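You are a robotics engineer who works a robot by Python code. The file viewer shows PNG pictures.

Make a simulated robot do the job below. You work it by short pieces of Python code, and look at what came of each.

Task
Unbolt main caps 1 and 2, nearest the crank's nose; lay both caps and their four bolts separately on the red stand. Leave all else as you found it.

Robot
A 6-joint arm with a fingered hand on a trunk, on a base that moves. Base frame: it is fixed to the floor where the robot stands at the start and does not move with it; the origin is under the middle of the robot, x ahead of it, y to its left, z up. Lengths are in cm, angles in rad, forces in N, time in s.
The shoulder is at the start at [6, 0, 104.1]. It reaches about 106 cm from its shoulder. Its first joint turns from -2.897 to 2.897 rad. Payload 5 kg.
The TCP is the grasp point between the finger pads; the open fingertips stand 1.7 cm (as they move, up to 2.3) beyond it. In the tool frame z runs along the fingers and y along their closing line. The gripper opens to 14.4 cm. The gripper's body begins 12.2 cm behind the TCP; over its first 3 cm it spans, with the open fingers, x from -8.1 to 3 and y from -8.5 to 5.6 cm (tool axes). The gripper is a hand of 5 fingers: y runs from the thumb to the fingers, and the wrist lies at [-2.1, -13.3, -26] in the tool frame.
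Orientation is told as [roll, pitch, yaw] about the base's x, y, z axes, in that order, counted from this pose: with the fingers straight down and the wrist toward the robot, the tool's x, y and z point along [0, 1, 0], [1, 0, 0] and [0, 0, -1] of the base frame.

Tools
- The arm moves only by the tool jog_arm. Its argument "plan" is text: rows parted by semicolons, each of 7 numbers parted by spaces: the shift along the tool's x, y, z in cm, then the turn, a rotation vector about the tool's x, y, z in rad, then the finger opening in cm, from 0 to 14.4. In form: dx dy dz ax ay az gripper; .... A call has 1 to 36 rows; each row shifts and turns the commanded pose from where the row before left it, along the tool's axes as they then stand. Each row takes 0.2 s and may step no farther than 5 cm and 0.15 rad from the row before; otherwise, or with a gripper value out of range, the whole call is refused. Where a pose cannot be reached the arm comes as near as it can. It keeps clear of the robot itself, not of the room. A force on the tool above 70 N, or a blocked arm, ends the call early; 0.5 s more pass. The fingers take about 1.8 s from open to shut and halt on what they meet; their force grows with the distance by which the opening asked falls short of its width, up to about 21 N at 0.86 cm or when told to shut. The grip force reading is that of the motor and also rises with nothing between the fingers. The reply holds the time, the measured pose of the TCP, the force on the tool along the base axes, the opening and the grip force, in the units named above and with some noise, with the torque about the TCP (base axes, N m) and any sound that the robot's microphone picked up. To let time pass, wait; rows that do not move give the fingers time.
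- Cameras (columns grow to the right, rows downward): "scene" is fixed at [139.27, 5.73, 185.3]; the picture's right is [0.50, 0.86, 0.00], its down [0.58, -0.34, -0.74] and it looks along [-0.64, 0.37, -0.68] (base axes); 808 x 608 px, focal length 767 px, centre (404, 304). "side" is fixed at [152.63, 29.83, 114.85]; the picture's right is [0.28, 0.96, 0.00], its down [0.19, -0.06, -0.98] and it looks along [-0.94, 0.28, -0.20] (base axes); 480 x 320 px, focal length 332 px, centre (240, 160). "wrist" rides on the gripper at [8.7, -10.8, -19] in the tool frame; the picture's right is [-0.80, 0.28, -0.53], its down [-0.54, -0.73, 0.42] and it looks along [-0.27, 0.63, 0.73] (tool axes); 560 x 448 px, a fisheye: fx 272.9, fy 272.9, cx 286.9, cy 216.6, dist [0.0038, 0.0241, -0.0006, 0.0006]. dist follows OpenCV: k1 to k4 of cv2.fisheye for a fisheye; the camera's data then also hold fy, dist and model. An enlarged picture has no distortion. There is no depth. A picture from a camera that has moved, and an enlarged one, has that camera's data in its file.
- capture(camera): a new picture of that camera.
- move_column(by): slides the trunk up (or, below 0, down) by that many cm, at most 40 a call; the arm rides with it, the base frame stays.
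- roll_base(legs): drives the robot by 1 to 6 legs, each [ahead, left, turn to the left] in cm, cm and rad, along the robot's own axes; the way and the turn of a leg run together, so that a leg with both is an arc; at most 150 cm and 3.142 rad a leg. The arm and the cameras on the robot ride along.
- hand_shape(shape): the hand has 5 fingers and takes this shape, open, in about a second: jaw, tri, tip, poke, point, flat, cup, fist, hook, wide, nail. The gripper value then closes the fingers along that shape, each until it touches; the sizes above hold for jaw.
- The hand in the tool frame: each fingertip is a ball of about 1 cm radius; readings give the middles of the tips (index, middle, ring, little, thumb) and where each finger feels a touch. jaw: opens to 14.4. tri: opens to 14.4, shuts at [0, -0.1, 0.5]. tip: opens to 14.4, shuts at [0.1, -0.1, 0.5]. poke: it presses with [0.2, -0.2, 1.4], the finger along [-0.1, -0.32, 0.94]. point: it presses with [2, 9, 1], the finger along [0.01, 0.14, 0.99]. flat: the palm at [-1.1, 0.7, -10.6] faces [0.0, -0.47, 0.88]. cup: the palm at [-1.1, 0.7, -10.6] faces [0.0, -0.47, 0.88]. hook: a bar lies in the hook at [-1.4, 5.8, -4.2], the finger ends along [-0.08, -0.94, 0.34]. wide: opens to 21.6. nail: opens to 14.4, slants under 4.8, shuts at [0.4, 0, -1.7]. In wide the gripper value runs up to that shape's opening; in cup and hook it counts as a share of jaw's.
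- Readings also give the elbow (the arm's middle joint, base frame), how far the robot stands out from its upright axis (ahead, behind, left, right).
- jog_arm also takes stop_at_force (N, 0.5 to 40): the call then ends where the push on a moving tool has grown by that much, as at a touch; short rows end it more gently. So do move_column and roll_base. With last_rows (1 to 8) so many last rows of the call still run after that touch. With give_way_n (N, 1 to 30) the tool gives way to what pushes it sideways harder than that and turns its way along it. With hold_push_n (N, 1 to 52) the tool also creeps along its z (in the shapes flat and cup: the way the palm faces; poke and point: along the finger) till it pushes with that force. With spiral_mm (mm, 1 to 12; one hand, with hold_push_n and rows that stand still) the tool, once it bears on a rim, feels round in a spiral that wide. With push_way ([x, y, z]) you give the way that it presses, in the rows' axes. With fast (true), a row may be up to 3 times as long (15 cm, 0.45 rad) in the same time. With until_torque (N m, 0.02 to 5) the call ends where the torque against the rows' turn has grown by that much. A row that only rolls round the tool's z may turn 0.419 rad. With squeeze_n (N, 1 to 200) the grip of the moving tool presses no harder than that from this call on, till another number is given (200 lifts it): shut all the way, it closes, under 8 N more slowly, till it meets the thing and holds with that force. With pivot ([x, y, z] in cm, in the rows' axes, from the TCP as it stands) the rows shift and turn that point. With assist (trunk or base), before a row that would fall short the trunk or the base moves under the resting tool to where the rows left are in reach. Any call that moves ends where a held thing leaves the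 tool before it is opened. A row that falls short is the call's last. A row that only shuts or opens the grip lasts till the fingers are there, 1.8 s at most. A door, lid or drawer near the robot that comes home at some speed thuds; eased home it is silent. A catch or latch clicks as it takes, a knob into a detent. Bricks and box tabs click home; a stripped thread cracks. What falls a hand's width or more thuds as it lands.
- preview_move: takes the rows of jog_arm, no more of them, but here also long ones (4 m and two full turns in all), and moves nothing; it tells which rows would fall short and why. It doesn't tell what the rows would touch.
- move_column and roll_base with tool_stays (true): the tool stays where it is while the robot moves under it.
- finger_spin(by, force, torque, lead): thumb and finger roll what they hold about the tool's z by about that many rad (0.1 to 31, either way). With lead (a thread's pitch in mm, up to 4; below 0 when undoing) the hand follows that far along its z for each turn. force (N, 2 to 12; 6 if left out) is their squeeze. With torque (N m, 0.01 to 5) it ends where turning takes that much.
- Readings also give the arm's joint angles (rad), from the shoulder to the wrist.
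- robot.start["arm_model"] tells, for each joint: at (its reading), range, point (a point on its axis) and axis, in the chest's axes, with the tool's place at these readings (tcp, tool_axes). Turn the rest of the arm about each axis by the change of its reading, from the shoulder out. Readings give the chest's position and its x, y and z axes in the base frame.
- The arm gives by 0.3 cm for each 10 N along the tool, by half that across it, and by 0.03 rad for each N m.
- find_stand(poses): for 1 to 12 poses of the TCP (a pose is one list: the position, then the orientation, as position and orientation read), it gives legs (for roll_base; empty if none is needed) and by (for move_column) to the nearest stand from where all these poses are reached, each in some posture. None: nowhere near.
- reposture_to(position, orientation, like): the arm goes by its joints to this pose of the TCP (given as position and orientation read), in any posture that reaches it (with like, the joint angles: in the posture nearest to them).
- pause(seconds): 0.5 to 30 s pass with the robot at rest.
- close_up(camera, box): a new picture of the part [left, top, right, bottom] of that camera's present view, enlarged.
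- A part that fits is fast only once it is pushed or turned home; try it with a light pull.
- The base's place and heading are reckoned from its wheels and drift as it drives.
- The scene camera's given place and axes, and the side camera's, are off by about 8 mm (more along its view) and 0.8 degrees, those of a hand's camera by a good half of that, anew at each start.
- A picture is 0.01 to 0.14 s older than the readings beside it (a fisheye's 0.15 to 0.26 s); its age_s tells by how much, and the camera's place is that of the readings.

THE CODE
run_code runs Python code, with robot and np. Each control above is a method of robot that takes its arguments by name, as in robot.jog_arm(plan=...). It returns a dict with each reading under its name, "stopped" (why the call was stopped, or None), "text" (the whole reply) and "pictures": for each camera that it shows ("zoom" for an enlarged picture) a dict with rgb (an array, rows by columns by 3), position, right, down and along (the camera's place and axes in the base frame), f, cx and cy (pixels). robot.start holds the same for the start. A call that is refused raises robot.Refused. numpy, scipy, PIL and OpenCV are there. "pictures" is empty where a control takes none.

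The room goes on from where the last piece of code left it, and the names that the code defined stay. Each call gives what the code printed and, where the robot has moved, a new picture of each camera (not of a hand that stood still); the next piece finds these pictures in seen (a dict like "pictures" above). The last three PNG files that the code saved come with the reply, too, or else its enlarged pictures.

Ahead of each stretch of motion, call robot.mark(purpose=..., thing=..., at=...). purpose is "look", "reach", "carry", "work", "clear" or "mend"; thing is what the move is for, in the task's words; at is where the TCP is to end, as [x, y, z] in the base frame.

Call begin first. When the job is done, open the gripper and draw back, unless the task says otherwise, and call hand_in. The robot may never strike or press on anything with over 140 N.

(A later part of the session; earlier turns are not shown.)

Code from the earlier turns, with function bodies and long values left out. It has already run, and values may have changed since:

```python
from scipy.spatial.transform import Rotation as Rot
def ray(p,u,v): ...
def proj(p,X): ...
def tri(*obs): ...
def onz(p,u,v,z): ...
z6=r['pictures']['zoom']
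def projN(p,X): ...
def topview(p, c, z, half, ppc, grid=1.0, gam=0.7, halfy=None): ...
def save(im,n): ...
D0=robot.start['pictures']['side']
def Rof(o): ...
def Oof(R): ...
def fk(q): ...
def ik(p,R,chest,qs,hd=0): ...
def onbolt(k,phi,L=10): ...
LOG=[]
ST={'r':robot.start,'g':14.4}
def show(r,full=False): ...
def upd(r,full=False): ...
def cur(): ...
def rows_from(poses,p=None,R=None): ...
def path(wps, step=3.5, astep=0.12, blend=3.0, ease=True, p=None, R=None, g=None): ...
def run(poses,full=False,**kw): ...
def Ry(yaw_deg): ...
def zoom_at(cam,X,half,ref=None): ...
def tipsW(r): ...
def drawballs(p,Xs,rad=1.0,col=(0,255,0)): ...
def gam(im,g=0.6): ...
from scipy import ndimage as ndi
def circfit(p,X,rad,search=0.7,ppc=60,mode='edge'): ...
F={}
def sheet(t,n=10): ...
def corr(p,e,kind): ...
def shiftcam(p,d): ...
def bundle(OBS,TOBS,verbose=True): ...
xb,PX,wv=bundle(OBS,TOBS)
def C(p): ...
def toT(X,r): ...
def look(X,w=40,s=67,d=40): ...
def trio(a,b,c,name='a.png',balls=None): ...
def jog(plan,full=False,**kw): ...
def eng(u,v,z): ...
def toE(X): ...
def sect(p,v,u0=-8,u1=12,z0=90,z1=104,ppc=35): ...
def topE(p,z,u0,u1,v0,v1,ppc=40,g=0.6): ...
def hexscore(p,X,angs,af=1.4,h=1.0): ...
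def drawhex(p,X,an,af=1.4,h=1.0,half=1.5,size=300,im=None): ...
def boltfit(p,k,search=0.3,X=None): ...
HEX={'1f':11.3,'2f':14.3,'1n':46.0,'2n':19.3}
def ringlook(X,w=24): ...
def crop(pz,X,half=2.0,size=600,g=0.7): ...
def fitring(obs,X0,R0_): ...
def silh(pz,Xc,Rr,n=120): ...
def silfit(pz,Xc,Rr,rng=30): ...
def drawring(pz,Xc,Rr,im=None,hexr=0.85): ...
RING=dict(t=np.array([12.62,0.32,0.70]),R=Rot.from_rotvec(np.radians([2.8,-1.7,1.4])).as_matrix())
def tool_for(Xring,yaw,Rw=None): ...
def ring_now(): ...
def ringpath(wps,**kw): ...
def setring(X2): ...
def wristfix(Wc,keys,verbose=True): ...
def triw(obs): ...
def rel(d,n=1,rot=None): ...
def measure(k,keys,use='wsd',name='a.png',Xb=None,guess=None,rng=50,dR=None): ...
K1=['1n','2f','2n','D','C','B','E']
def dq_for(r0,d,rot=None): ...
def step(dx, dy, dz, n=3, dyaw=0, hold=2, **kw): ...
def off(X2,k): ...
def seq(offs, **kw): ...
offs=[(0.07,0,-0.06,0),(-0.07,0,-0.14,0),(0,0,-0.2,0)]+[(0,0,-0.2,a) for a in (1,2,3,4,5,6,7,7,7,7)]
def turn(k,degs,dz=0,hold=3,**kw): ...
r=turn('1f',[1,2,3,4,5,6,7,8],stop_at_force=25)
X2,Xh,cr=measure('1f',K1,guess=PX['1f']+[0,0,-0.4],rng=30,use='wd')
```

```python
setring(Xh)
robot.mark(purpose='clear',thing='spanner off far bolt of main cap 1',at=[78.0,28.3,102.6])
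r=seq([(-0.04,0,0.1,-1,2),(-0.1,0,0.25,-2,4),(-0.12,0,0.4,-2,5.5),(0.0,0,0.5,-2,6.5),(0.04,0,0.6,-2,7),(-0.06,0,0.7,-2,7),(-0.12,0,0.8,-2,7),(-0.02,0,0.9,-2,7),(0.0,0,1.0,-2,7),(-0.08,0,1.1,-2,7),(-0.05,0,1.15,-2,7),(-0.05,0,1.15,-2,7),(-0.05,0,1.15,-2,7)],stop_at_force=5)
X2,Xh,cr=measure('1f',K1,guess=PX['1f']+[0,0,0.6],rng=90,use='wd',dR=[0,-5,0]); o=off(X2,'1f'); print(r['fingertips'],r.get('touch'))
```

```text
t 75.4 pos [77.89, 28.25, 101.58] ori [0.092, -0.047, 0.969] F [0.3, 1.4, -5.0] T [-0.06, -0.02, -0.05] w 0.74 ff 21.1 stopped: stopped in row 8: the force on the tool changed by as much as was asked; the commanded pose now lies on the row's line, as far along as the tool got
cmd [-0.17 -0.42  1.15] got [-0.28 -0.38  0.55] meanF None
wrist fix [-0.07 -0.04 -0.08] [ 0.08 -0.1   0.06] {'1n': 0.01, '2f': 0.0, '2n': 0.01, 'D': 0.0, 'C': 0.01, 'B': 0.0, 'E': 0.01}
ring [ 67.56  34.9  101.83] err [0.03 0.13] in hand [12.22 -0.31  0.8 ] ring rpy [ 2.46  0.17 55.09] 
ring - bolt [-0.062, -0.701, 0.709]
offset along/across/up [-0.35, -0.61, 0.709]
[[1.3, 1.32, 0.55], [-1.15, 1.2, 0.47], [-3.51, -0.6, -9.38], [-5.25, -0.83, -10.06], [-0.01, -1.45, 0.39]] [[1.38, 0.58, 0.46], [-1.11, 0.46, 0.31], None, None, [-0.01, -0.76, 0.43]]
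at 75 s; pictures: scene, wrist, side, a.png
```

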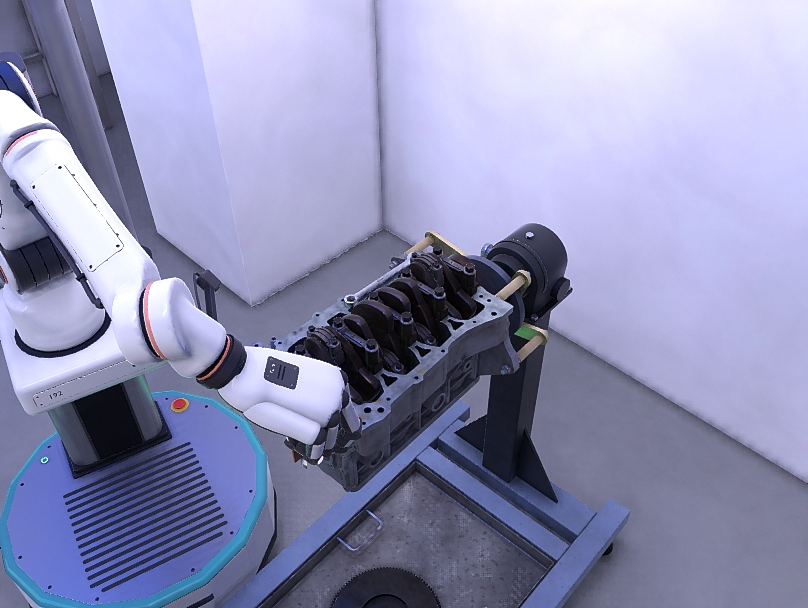

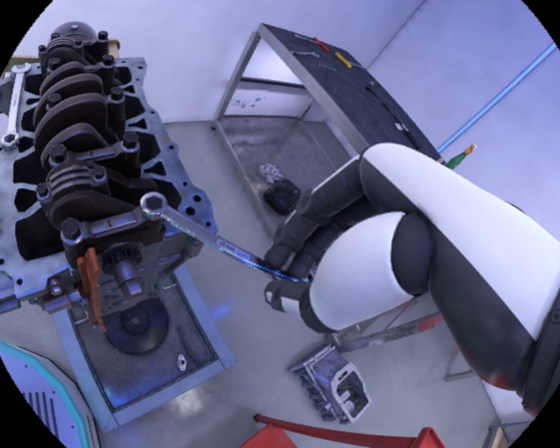

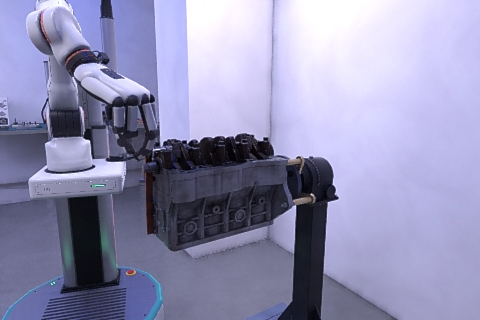

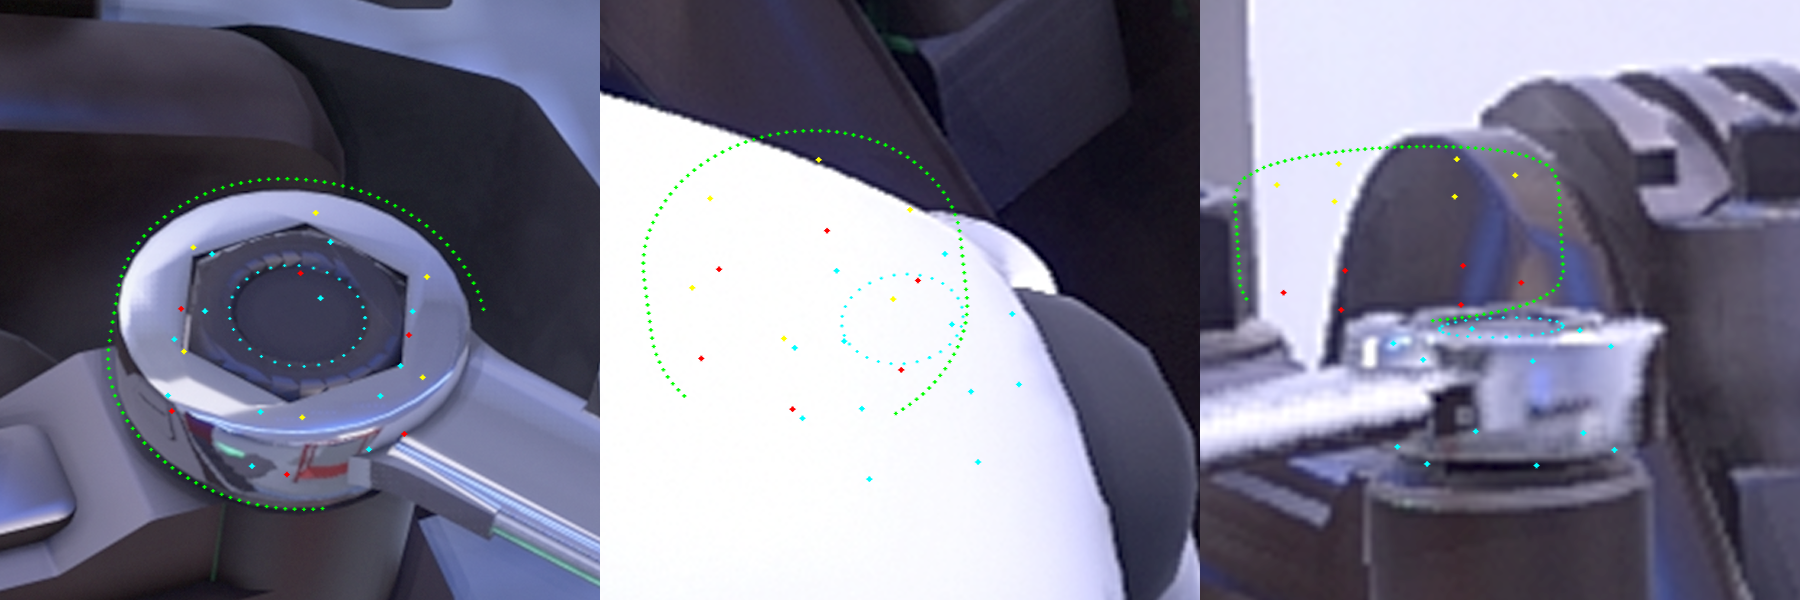

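```python
def seated(k,z):
    p,R=cur(); X=PX[k].copy(); X[2]=z; setring(X); print('in hand',RING['t'])
seated('1f',100.72)
r=seq([(0,0,-0.2,0,1),(0.0,0,-0.4,0,2.5),(0.08,0,-0.45,0.5,3.5),(-0.08,0,-0.45,0.5,4),(-0.08,0,-0.35,-0.5,4),(0.08,0,-0.3,-0.5,4),(0.0,0,-0.2,0,4),(-0.04,0,-0.15,0,4),(-0.04,0,-0.15,0,4),(-0.04,0,-0.15,0,4)])
print(r['fingertips'],r.get('touch'))
X2,Xh,cr=measure('1f',K1,guess=PX['1f']+[0,0,-0.1],rng=50,use='wd',dR=[0,-3,0]); o=off(X2,'1f')
```

```text
in hand [12.49  0.21  2.03]
t 77.5 pos [78.04, 28.12, 101.51] ori [0.16, -0.048, 0.966] F [-2.4, 1.8, -5.2] T [-0.01, -0.03, -0.09] w 0.71 ff 21.4 stopped: None
cmd [ 0.05 -0.04 -0.15] got [ 0.15 -0.13 -0.07] meanF [-2.71, 1.74, -4.34]
[[1.3, 1.32, 0.55], [-1.15, 1.2, 0.47], [-3.51, -0.6, -9.38], [-5.25, -0.83, -10.06], [0.15, -1.49, 0.36]] [[1.27, 0.61, 0.54], [-1.12, 0.64, 0.08], None, None, [0.04, -0.67, 0.27]]
wrist fix [-0.05 -0.08  0.02] [ 0.08 -0.05  0.07] {'1n': 0.01, '2f': 0.01, '2n': 0.0, 'D': 0.0, 'C': 0.0, 'B': 0.0, 'E': 0.0}
ring [ 67.65  35.51 100.76] err [0.02 0.08] in hand [12.44  0.21  2.82] ring rpy [-1.47  0.11 54.79] 
ring - bolt [0.03, -0.091, -0.364]
offset along/across/up [-0.077, -0.057, -0.364]
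at 78 s; pictures: scene, wrist, side, a.png
```

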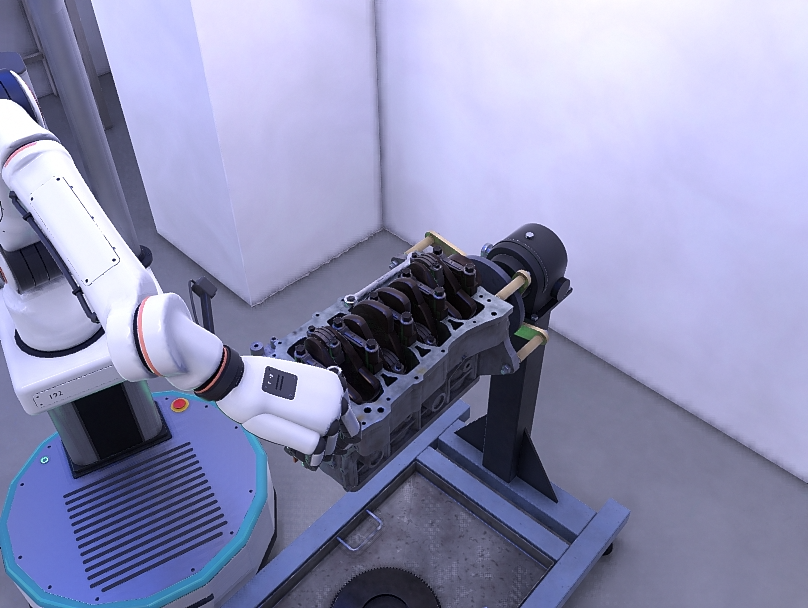

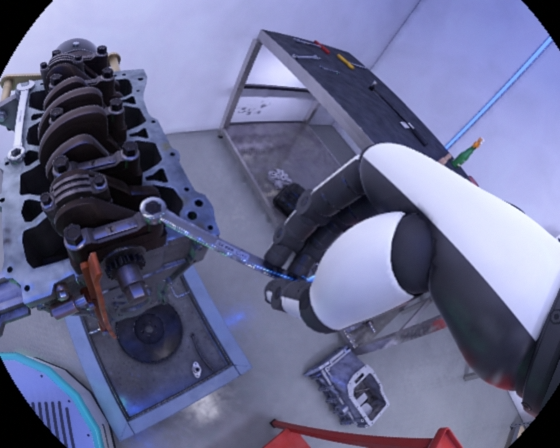

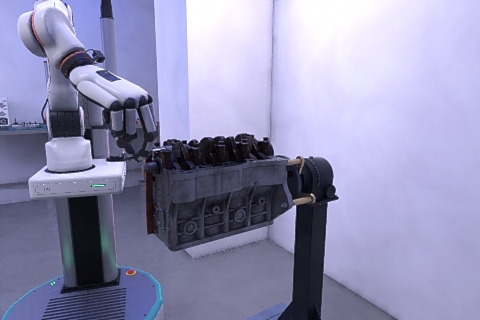

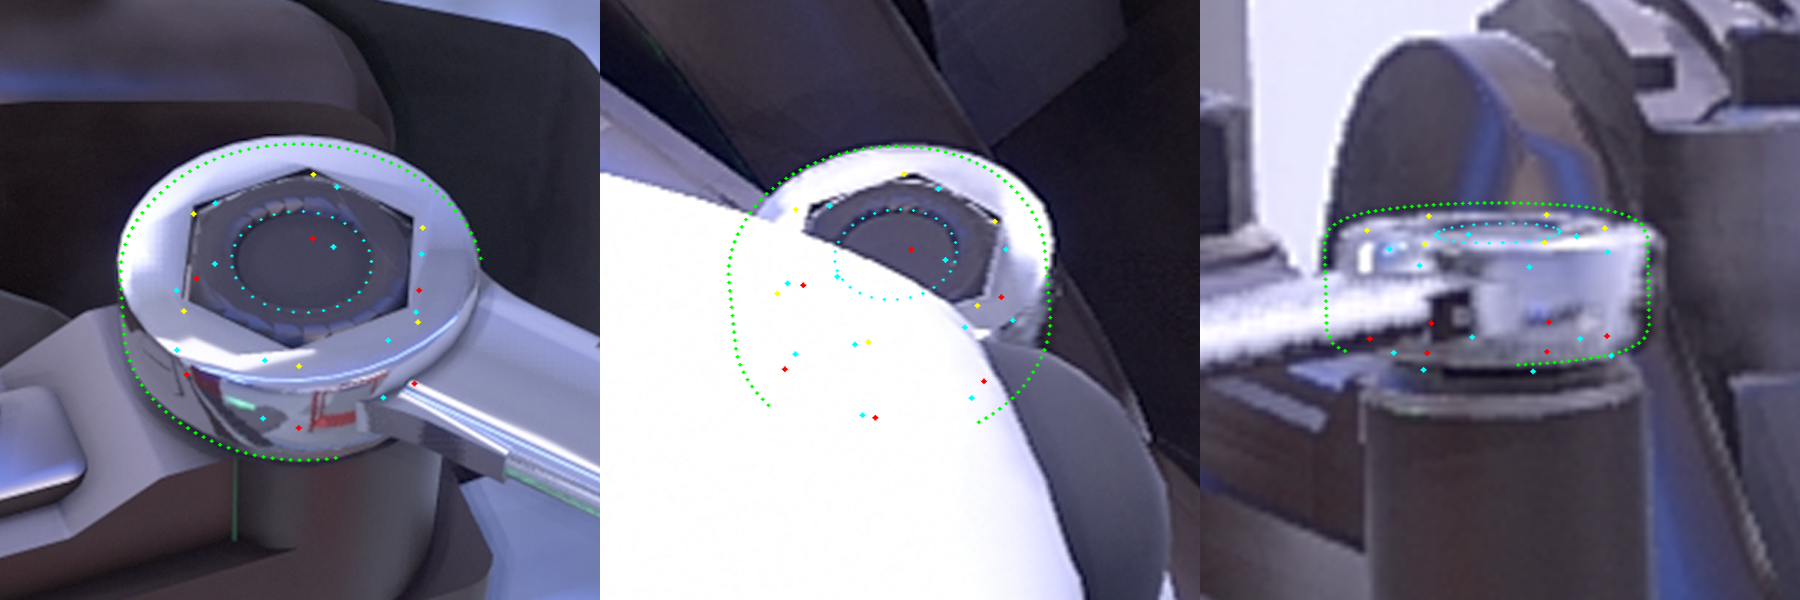

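```python
seated('1f',100.72)
robot.mark(purpose='clear',thing='14 mm spanner',at=[77.9,28.2,101])
r=seq([(0.08,0,-0.25,0,-2),(0.16,0,-0.5,0,-4),(0.2,0,-0.7,0,-6)])
r=jog('0 0 0 0 0 0 1.2; 0 0 0 0 0 0 2.4',True)
a,b,c=look(PX['1f']+[5,-3.5,-0.5],w=80,s=80)
trio(a,b,c)
zs=C(z6)
save(np.vstack([np.hstack([sect(zs,-1.05,-7,7,95,104,50),sect(zs,1.2,-7,7,95,104,50)]),np.hstack([sect(zs,5.1,-7,7,95,104,50),sect(zs,9.2,-7,7,95,104,50)])]),'b.png')
```

```text
in hand [12.53  0.2   2.83]
t 78.6 pos [77.86, 28.12, 100.66] ori [0.057, -0.049, 0.972] F [1.0, -0.6, -8.8] T [-0.09, 0.0, -0.09] w 0.63 ff 21.4 stopped: None
cmd [-0.2   0.14 -0.7 ] got [-0.18  0.   -0.85] meanF None
t 80.7 pos [77.83, 28.12, 100.69] ori [0.057, -0.051, 0.977] F [-0.2, 0.5, -0.1] T [-0.01, 0.02, -0.02] w 2.38 ff 0.1 stopped: None
clock: 80.7
position: [77.83, 28.12, 100.69]
orientation: [0.057, -0.051, 0.977]
contact_force: [-0.2, 0.5, -0.1]
mean force: [0.65, -0.2, -2.66]
wrist_torque: [-0.01, 0.02, -0.02]
grip_width: 2.38
finger_force: 0.1
shape: tri
fingertips: [[1.31, 2.19, 0.53], [-1.25, 2.35, 0.52], [-3.45, -0.97, -8.04], [-5.18, -1.15, -9.1], [0.02, -2.27, 0.48]]
joint angles: [-0.197, 0.316, 0.0, 1.609, 0.442, 0.984, -1.401]
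elbow: [33.72, 6.15, 136.56]
joints allow a turn about the tool's z of: [2.793, -1.396]
trunk travel left (down, up): [-45.0, 14.0]
robot x, y, heading: [12.87, 3.33, 0.002]
stands out: [74.3, 31.9, 31.9, 31.9]
chest position: [13.1, 3.17, 104.07]
chest axes: [[1.0, 0.0008, -0.0012], [-0.0008, 1.0, -0.0009], [0.0012, 0.0009, 1.0]]
at 81 s; pictures: scene, wrist, side, a.png, s_a.png, b.png
```

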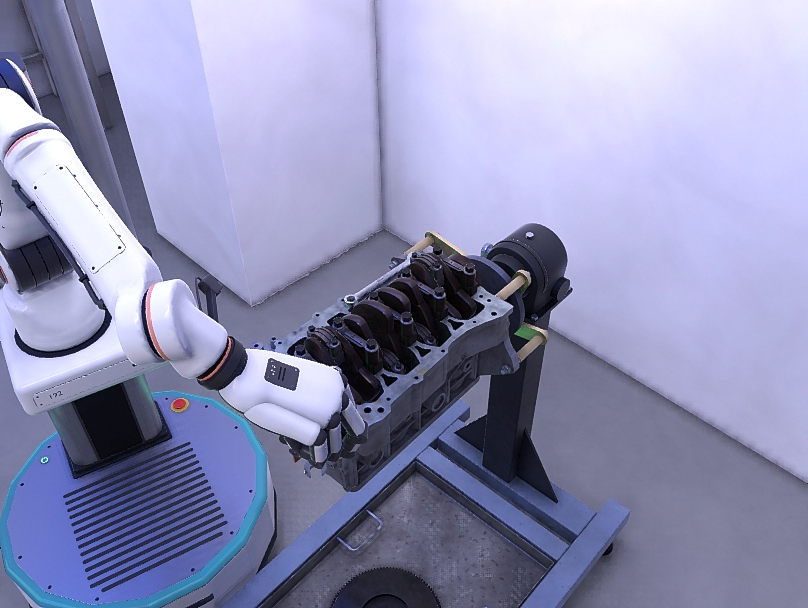

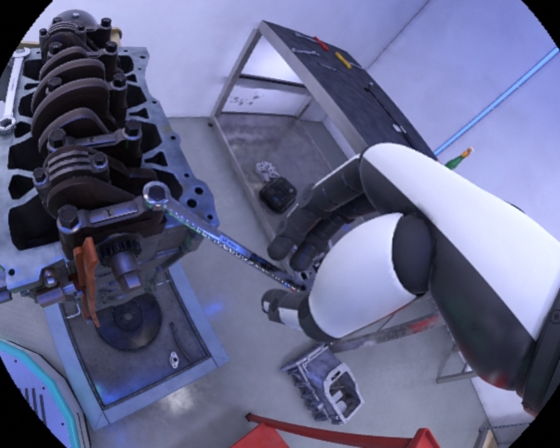

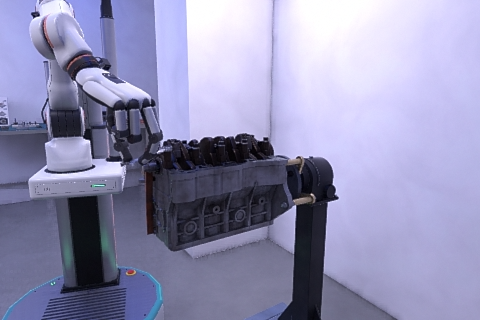

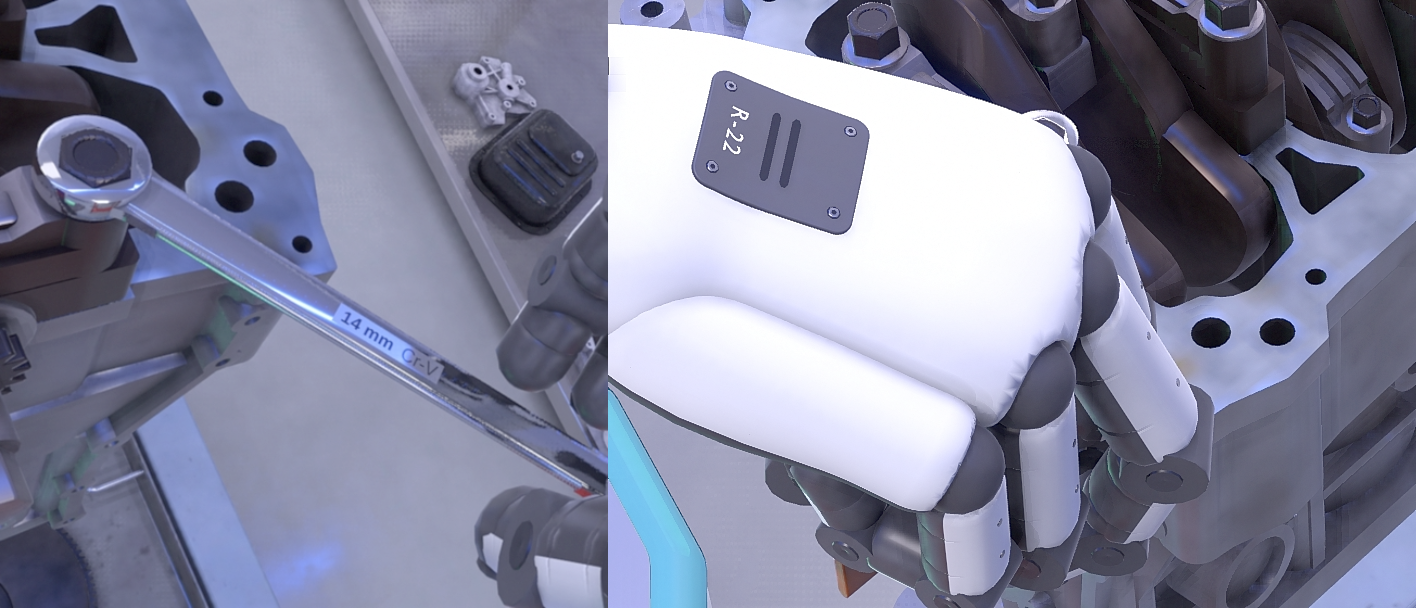

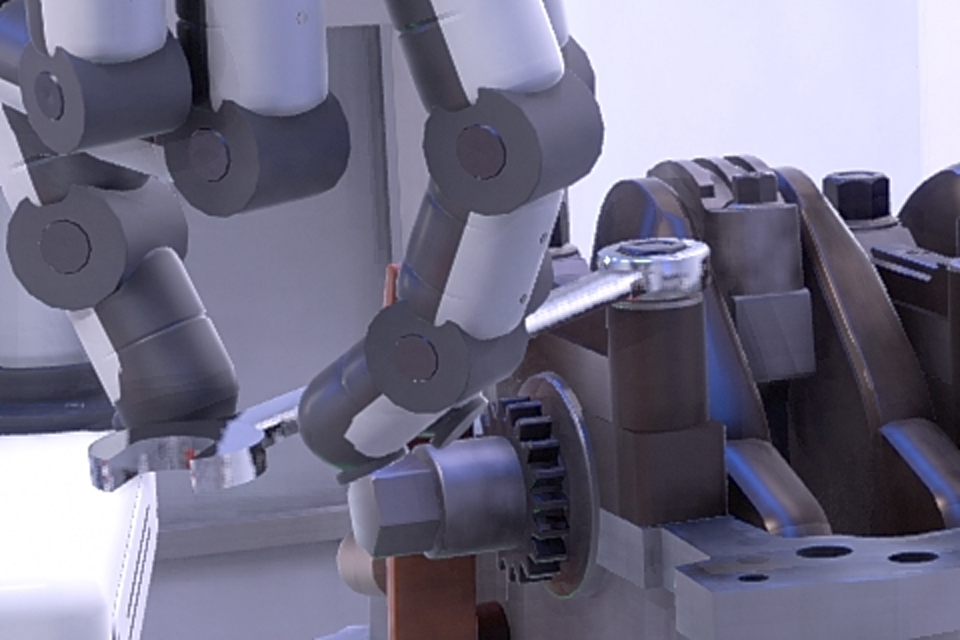

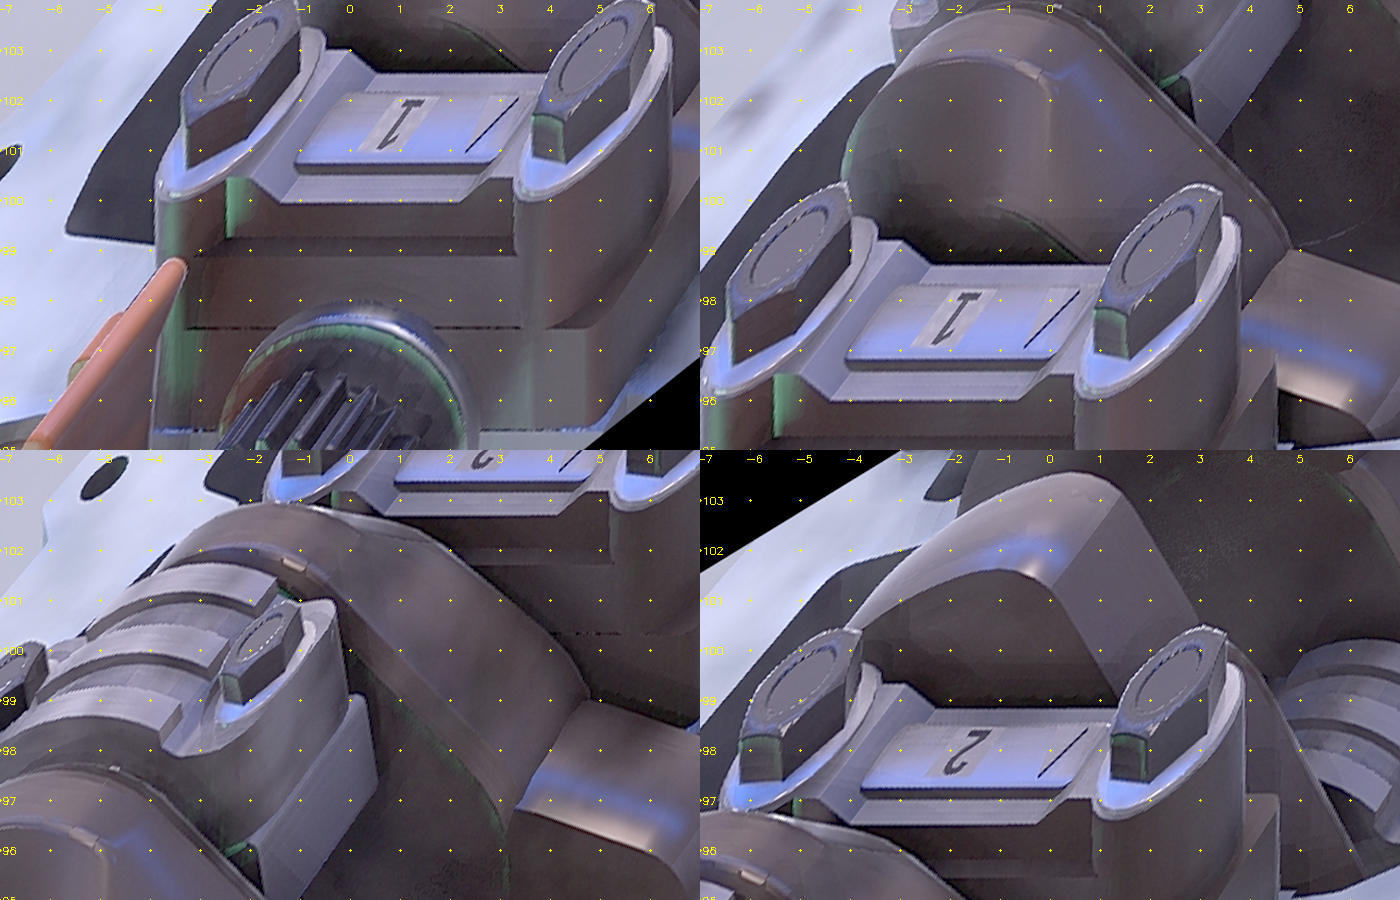

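```python
p,R=cur()
Rb=Ry(17.6)
robot.mark(purpose='reach',thing='far bolt of main cap 2',at=list(PX['2f']+[0,0,0.4]))
r=run(path([(p+[0,0,3.0],R,2.8),(p+[-2,2,5.5],Ry(48),3.5),(PX['2f']+[0,0,5.5],Rb,5)],step=3.0,astep=0.11,blend=2))
r=upd(robot.hand_shape(shape='tip')); ST['g']=14.4
p,R=cur()
ps=[(p+[0,0,-0.2*(i+1)],R,g) for i,g in enumerate([9,5,2.6,2.6,2.6,2.6])]+[(p+[0,0,-z],R,2.6) for z in (1.8,2.4,2.9,3.1,3.1)]
r=run(ps,True)
a,b,c=look(PX['2f']+[0,0,1],w=50,s=67)
trio(a,b,c,balls=tipsW(r)[[0,4]])
```

```text
t 83.2 pos [65.46, 43.62, 107.12] ori [-0.004, -0.004, 0.305] F [0.1, 0.1, -0.1] T [0.01, -0.01, 0.02] w 4.8 ff 0.0 stopped: None
t 84.1 pos [65.44, 43.46, 107.13] ori [-0.002, -0.003, 0.304] F [0.1, 0.2, -0.1] T [0.01, 0.01, 0.0] w 13.71 ff 0.1 stopped: None
t 86.9 pos [65.37, 43.46, 104.01] ori [-0.002, -0.003, 0.304] F [-0.1, 0.7, 0.0] T [0.01, 0.01, 0.0] w 2.72 ff 0.0 stopped: None
clock: 86.9
position: [65.37, 43.46, 104.01]
orientation: [-0.002, -0.003, 0.304]
contact_force: [-0.1, 0.7, 0.0]
wrist_torque: [0.01, 0.01, 0.0]
grip_width: 2.72
finger_force: 0.0
shape: tip
fingertips: [[0.07, 2.19, 0.57], [-1.26, -0.48, -6.58], [-3.61, -1.02, -7.83], [-5.13, -1.19, -8.79], [0.0, -2.46, 0.46]]
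joint angles: [-0.785, 0.115, 0.0, 1.765, -0.66, 0.834, 0.517]
elbow: [24.47, 8.91, 138.97]
joints allow a turn about the tool's z of: [1.745, -2.269]
trunk travel left (down, up): [-45.0, 14.0]
robot x, y, heading: [12.87, 3.33, 0.002]
stands out: [58.9, 31.9, 46.7, 31.9]
chest position: [13.1, 3.23, 104.06]
chest axes: [[1.0, 0.0008, -0.0006], [-0.0008, 1.0, -0.0014], [0.0006, 0.0014, 1.0]]
at 87 s; pictures: scene, wrist, side, a.png, s_a.png
```

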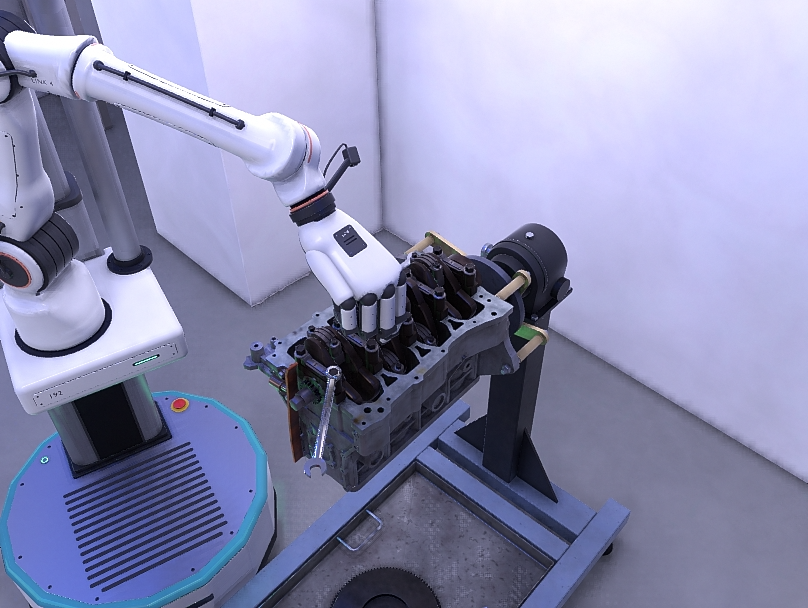

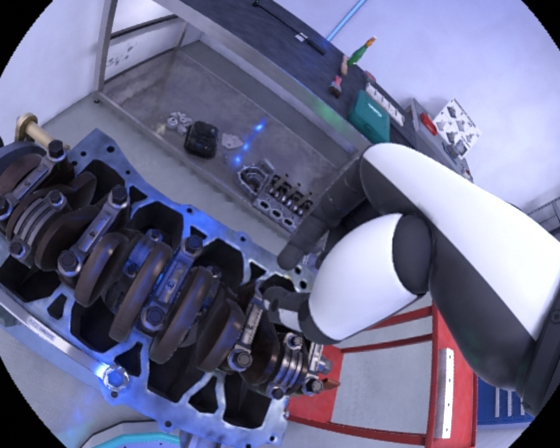

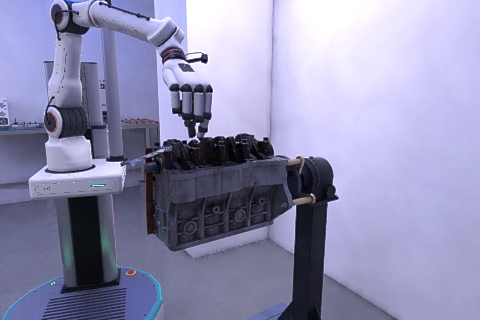

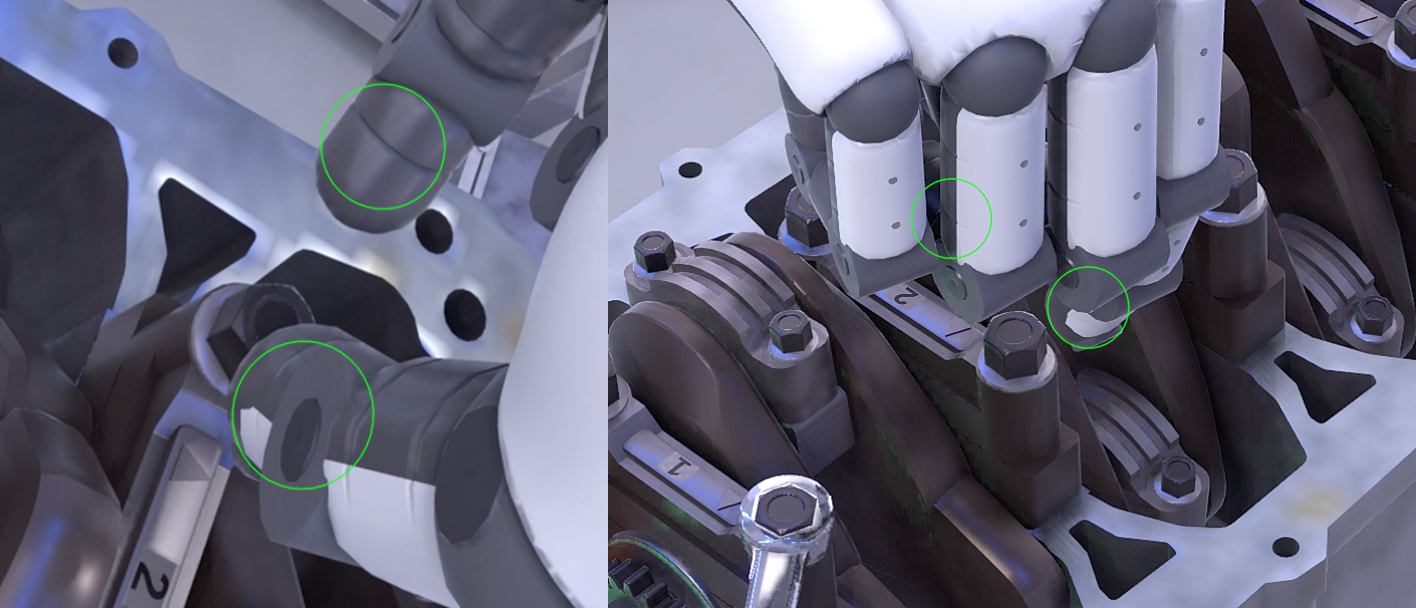

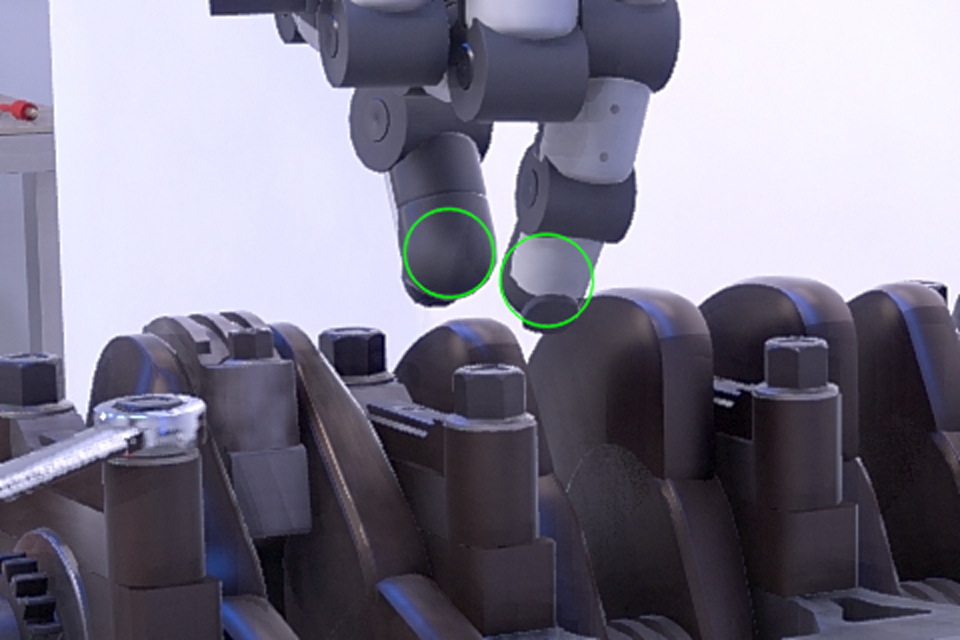

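```python
F['3f']=(PX['3f'],0.445,'edge')
Wc=robot.capture(camera='wrist')['pictures']['wrist']; fx=wristfix(Wc,['3f','3n','2n','4f','4n','E','1n'])
def true_tcp(fx,Wc):
    p,R=cur(); c0=C(Wc)['position']; return c0+fx[:3]+Rot.from_rotvec(fx[3:]).apply(p-c0)
pt=true_tcp(fx,Wc); print(pt,pt-cur()[0])
g=PX['2f']+[0,0,0.42]-Rb@[0.05,-0.03,0]-(pt-cur()[0])
r=run(path([(g+[0,0,1.2],Rb,2.4),(g,Rb,2.4)],step=0.6,blend=0.5),True,stop_at_force=3)
a,b,c=look(PX['2f'],w=40,s=67)
trio(a,b,c)
```

```text
wrist fix [0.05 0.04 0.  ] [ 0.04 -0.08  0.01] {'3f': 0.01, '3n': 0.01, '2n': 0.02, '4f': 0.0, '4n': 0.01, 'E': 0.01, '1n': 0.01}
[ 65.45  43.52 104.03] [0.08 0.06 0.02]
t 89.2 pos [65.14, 43.14, 101.34] ori [0.003, 0.005, 0.304] F [-0.3, -0.8, 2.1] T [0.01, 0.06, 0.0] w 2.19 ff 0.0 stopped: None
clock: 89.2
position: [65.14, 43.14, 101.34]
orientation: [0.003, 0.005, 0.304]
contact_force: [-0.3, -0.8, 2.1]
wrist_torque: [0.01, 0.06, 0.0]
grip_width: 2.19
finger_force: 0.0
shape: tip
fingertips: [[0.06, 2.19, 0.59], [-1.26, -0.48, -6.58], [-3.5, -1.06, -7.93], [-5.26, -1.17, -8.78], [0.0, -2.39, 0.38]]
touch: [-, -, -, -, [0.48, -2.77, 1.78]]
joint angles: [-0.778, 0.126, 0.0, 1.813, -0.651, 0.773, 0.555]
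elbow: [24.6, 9.23, 138.68]
joints allow a turn about the tool's z of: [1.92, -2.269]
trunk travel left (down, up): [-45.0, 14.0]
robot x, y, heading: [12.87, 3.33, 0.002]
stands out: [58.9, 31.9, 46.3, 31.9]
chest position: [13.08, 3.22, 104.06]
chest axes: [[1.0, 0.0008, -0.0005], [-0.0008, 1.0, -0.0013], [0.0005, 0.0013, 1.0]]
at 89 s; pictures: scene, wrist, side, a.png, s_a.png
```

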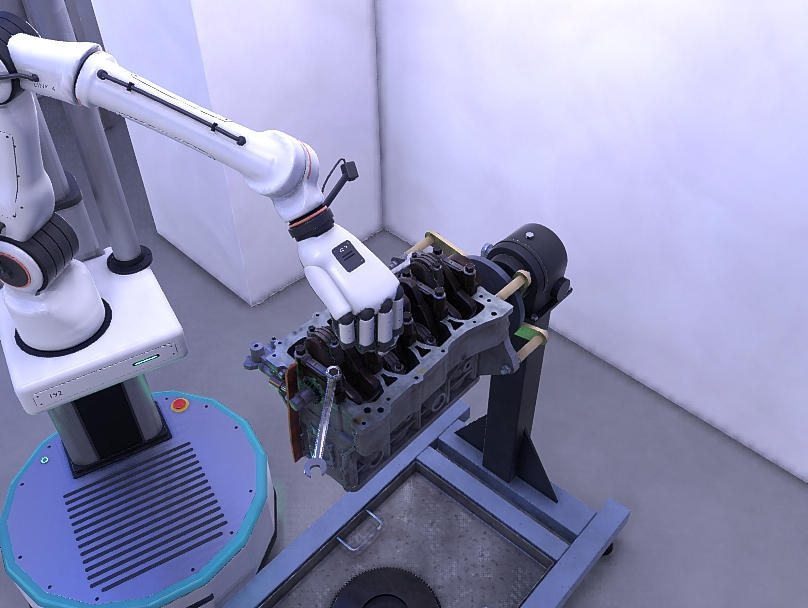

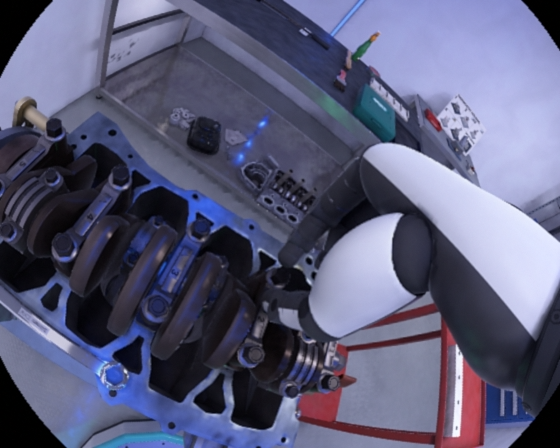

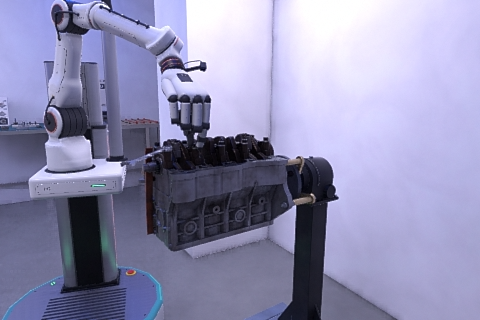

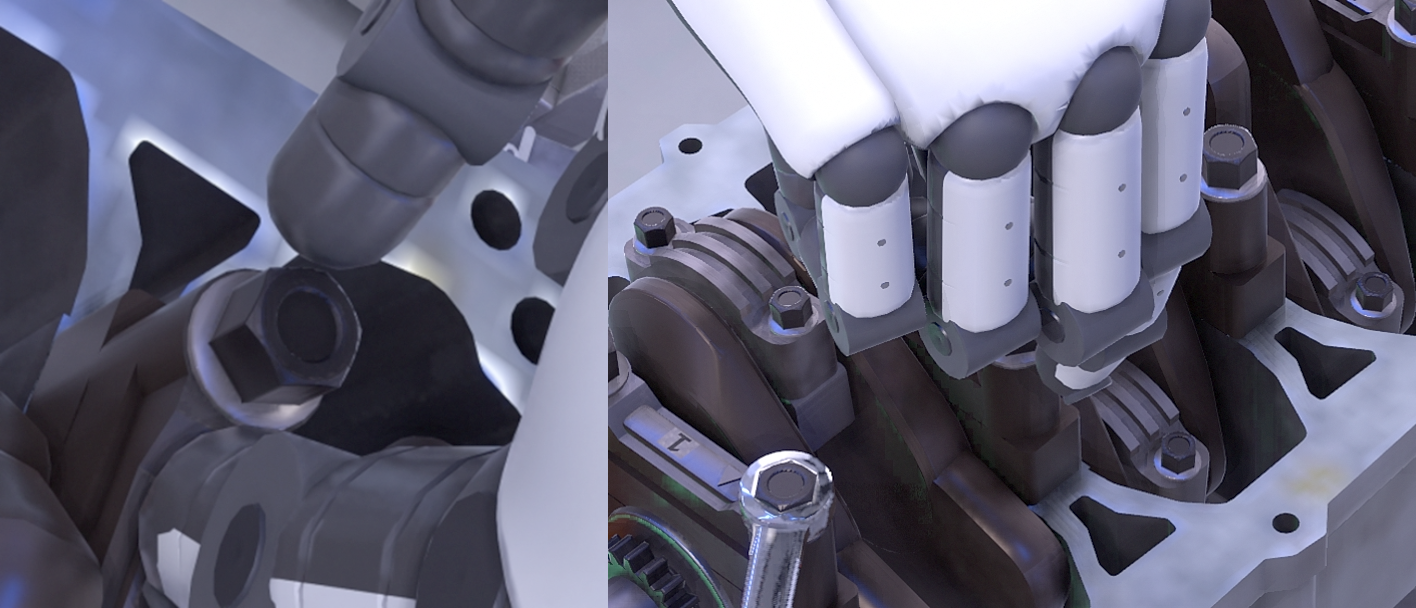

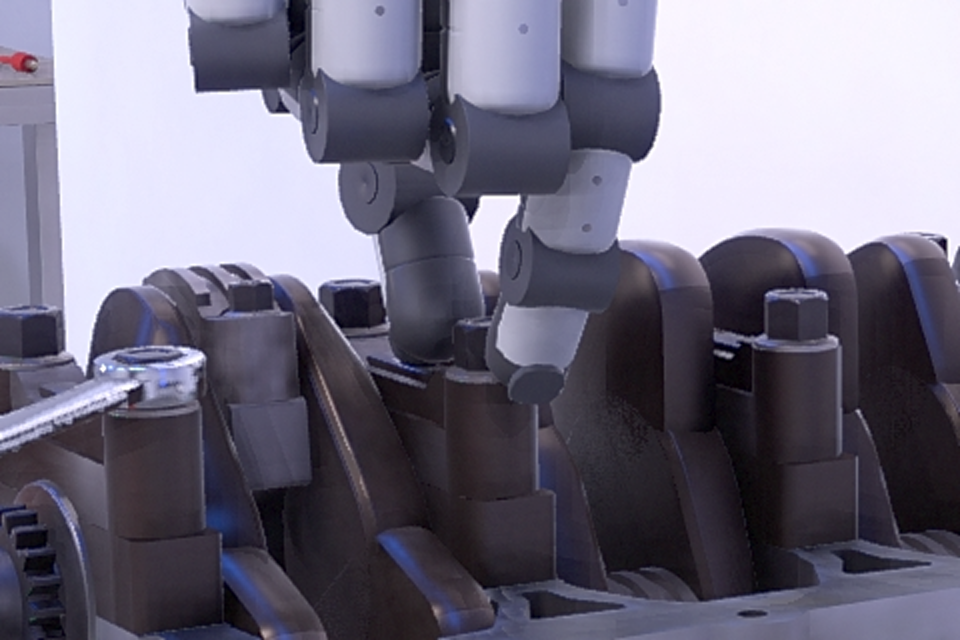

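```python
sd0=C(zoom_at('side',PX['2f'],40,D0))
r=run(rel([0,0.03,0.2],1))
robot.mark(purpose='work',thing='far bolt of main cap 2',at=list(PX['2f']+[0,0,0.5]))
r=upd(robot.finger_spin(by=-6.3,force=9,lead=-1.5),True)
a,b,c=look(PX['2f'],w=40,s=67)
trio(a,b,c)
```

```text
t 89.9 pos [65.16, 43.15, 101.58] ori [0.001, 0.003, 0.304] F [-0.1, -0.2, 0.1] T [-0.03, 0.02, 0.0] w 2.36 ff 0.1 stopped: None
t 114.2 pos [66.3, 43.72, 102.26] ori [-0.001, -0.001, 2.226] F [-0.9, 0.5, -0.4] T [-0.04, 0.0, -0.02] w 0.41 ff 5.6 stopped: the grip shut on nothing
clock: 114.2
position: [66.3, 43.72, 102.26]
orientation: [-0.001, -0.001, 2.226]
contact_force: [-0.9, 0.5, -0.4]
wrist_torque: [-0.04, 0.0, -0.02]
grip_width: 0.41
finger_force: 5.6
shape: tip
fingertips: [[0.18, 1.21, 0.53], [-1.23, -0.46, -8.0], [-3.56, -0.75, -8.91], [-5.2, -0.82, -9.72], [0.05, -0.66, 0.28]]
joint angles: [-0.497, 0.621, 0.0, 1.096, 0.042, 1.876, -2.384]
elbow: [40.04, 14.39, 130.66]
trunk travel left (down, up): [-45.0, 14.0]
robot x, y, heading: [12.87, 3.33, 0.002]
stands out: [69.1, 31.9, 48.5, 31.9]
chest position: [13.19, 3.31, 104.07]
chest axes: [[1.0, 0.0008, -0.0012], [-0.0008, 1.0, -0.0015], [0.0012, 0.0015, 1.0]]
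fingers rolled: -2.67
strokes: 3
stopped: the grip shut on nothing
at 114 s; pictures: scene, wrist, side, a.png, s_a.png
```

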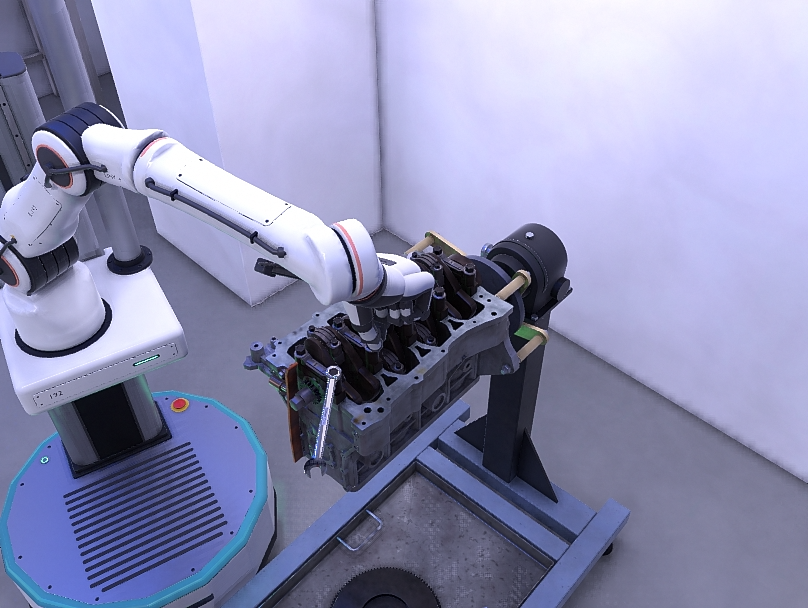

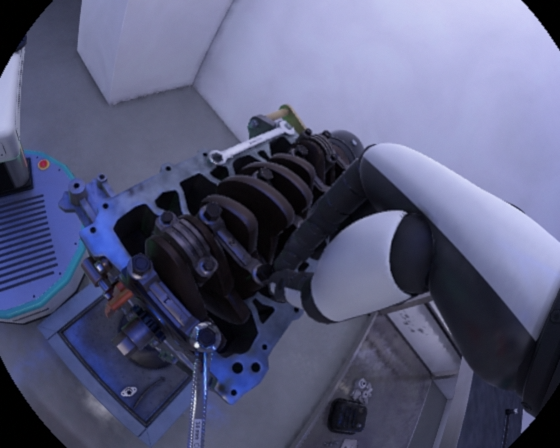

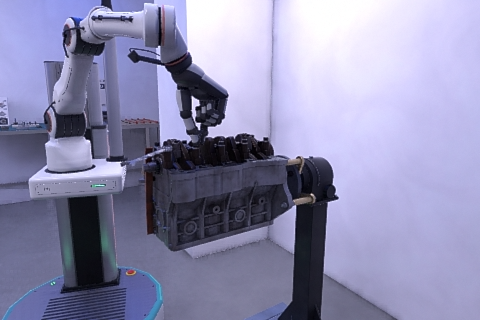

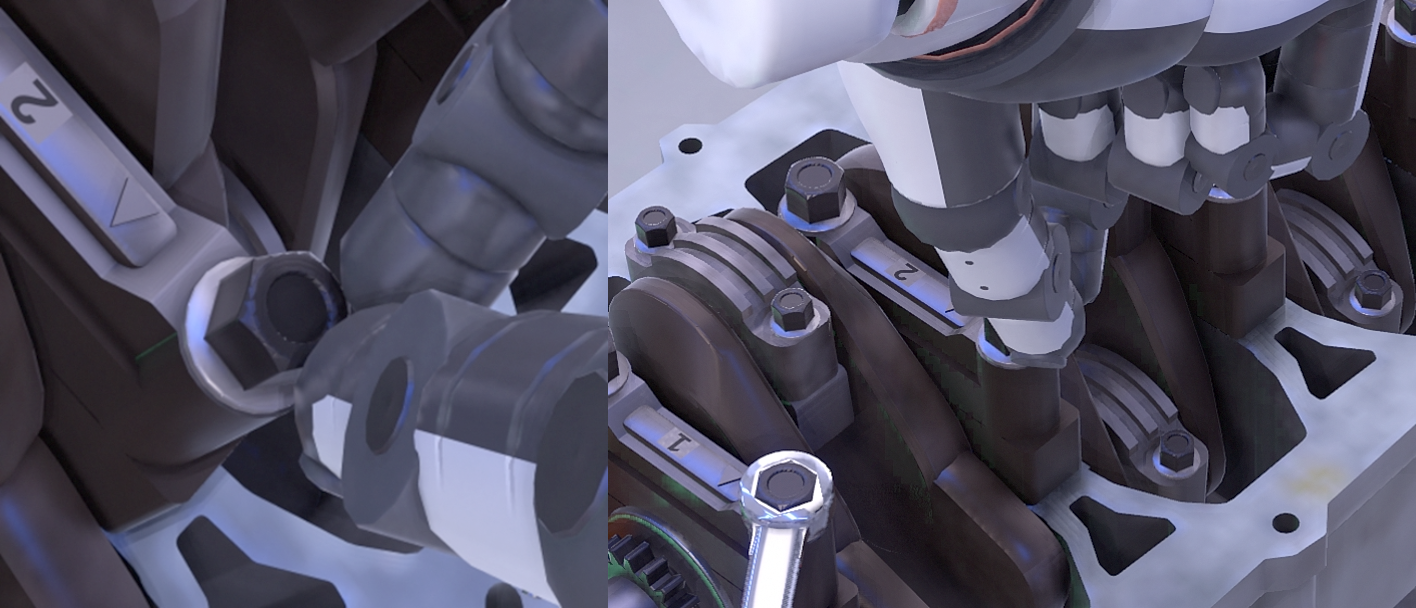

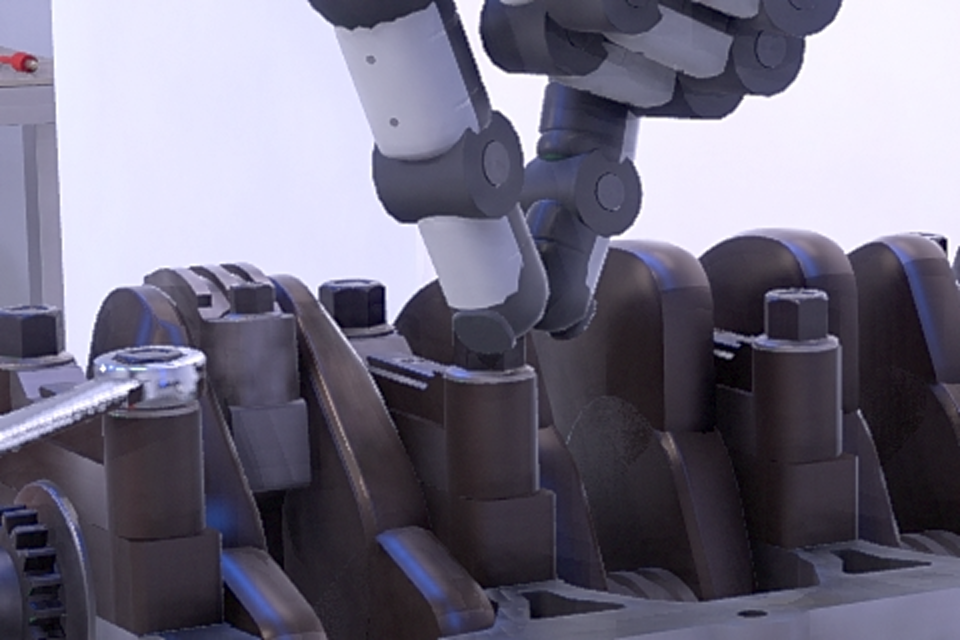

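```python
Wc=robot.capture(camera='wrist')['pictures']['wrist']; fx=wristfix(Wc,['2n','1n','3n','A','B','C','F'])
zc=shiftcam(C(zoom_at('wrist',PX['2f'],24,C(Wc))),fx)
def hexscore2(p,X,angs): return hexscore(p,X,angs,af=1.39,h=0.9)
Y,_,im=circfit(zc,PX['2f'],0.445,search=0.4); print(Y-PX['2f'])
angs=np.arange(0,60,1.0); s=ndi.gaussian_filter1d(hexscore2(zc,Y,angs),1,mode='wrap'); print(angs[s.argmax()])
tl=[drawhex(zc,Y,angs[s.argmax()],h=0.9,size=500),drawhex(zc,Y,HEX['2f'],h=0.9,size=500),drawhex(sd0,PX['2f'],HEX['2f'],h=0.9,size=500),drawhex(c,PX['2f'],HEX['2f'],h=0.9,size=500)]
save(np.hstack(tl),'a.png'); print(true_tcp(fx,Wc))
```

```text
wrist fix [ 0.05 -0.   -0.02] [ 0.16 -0.1  -0.05] {'2n': 0.01, '1n': 0.01, '3n': 0.0, 'A': 0.01, 'B': 0.0, 'C': 0.0, 'F': 0.01}
[-0.01  0.05  0.  ]
16.0
[ 66.4   43.77 102.28]
at 114 s; pictures: a.png
```

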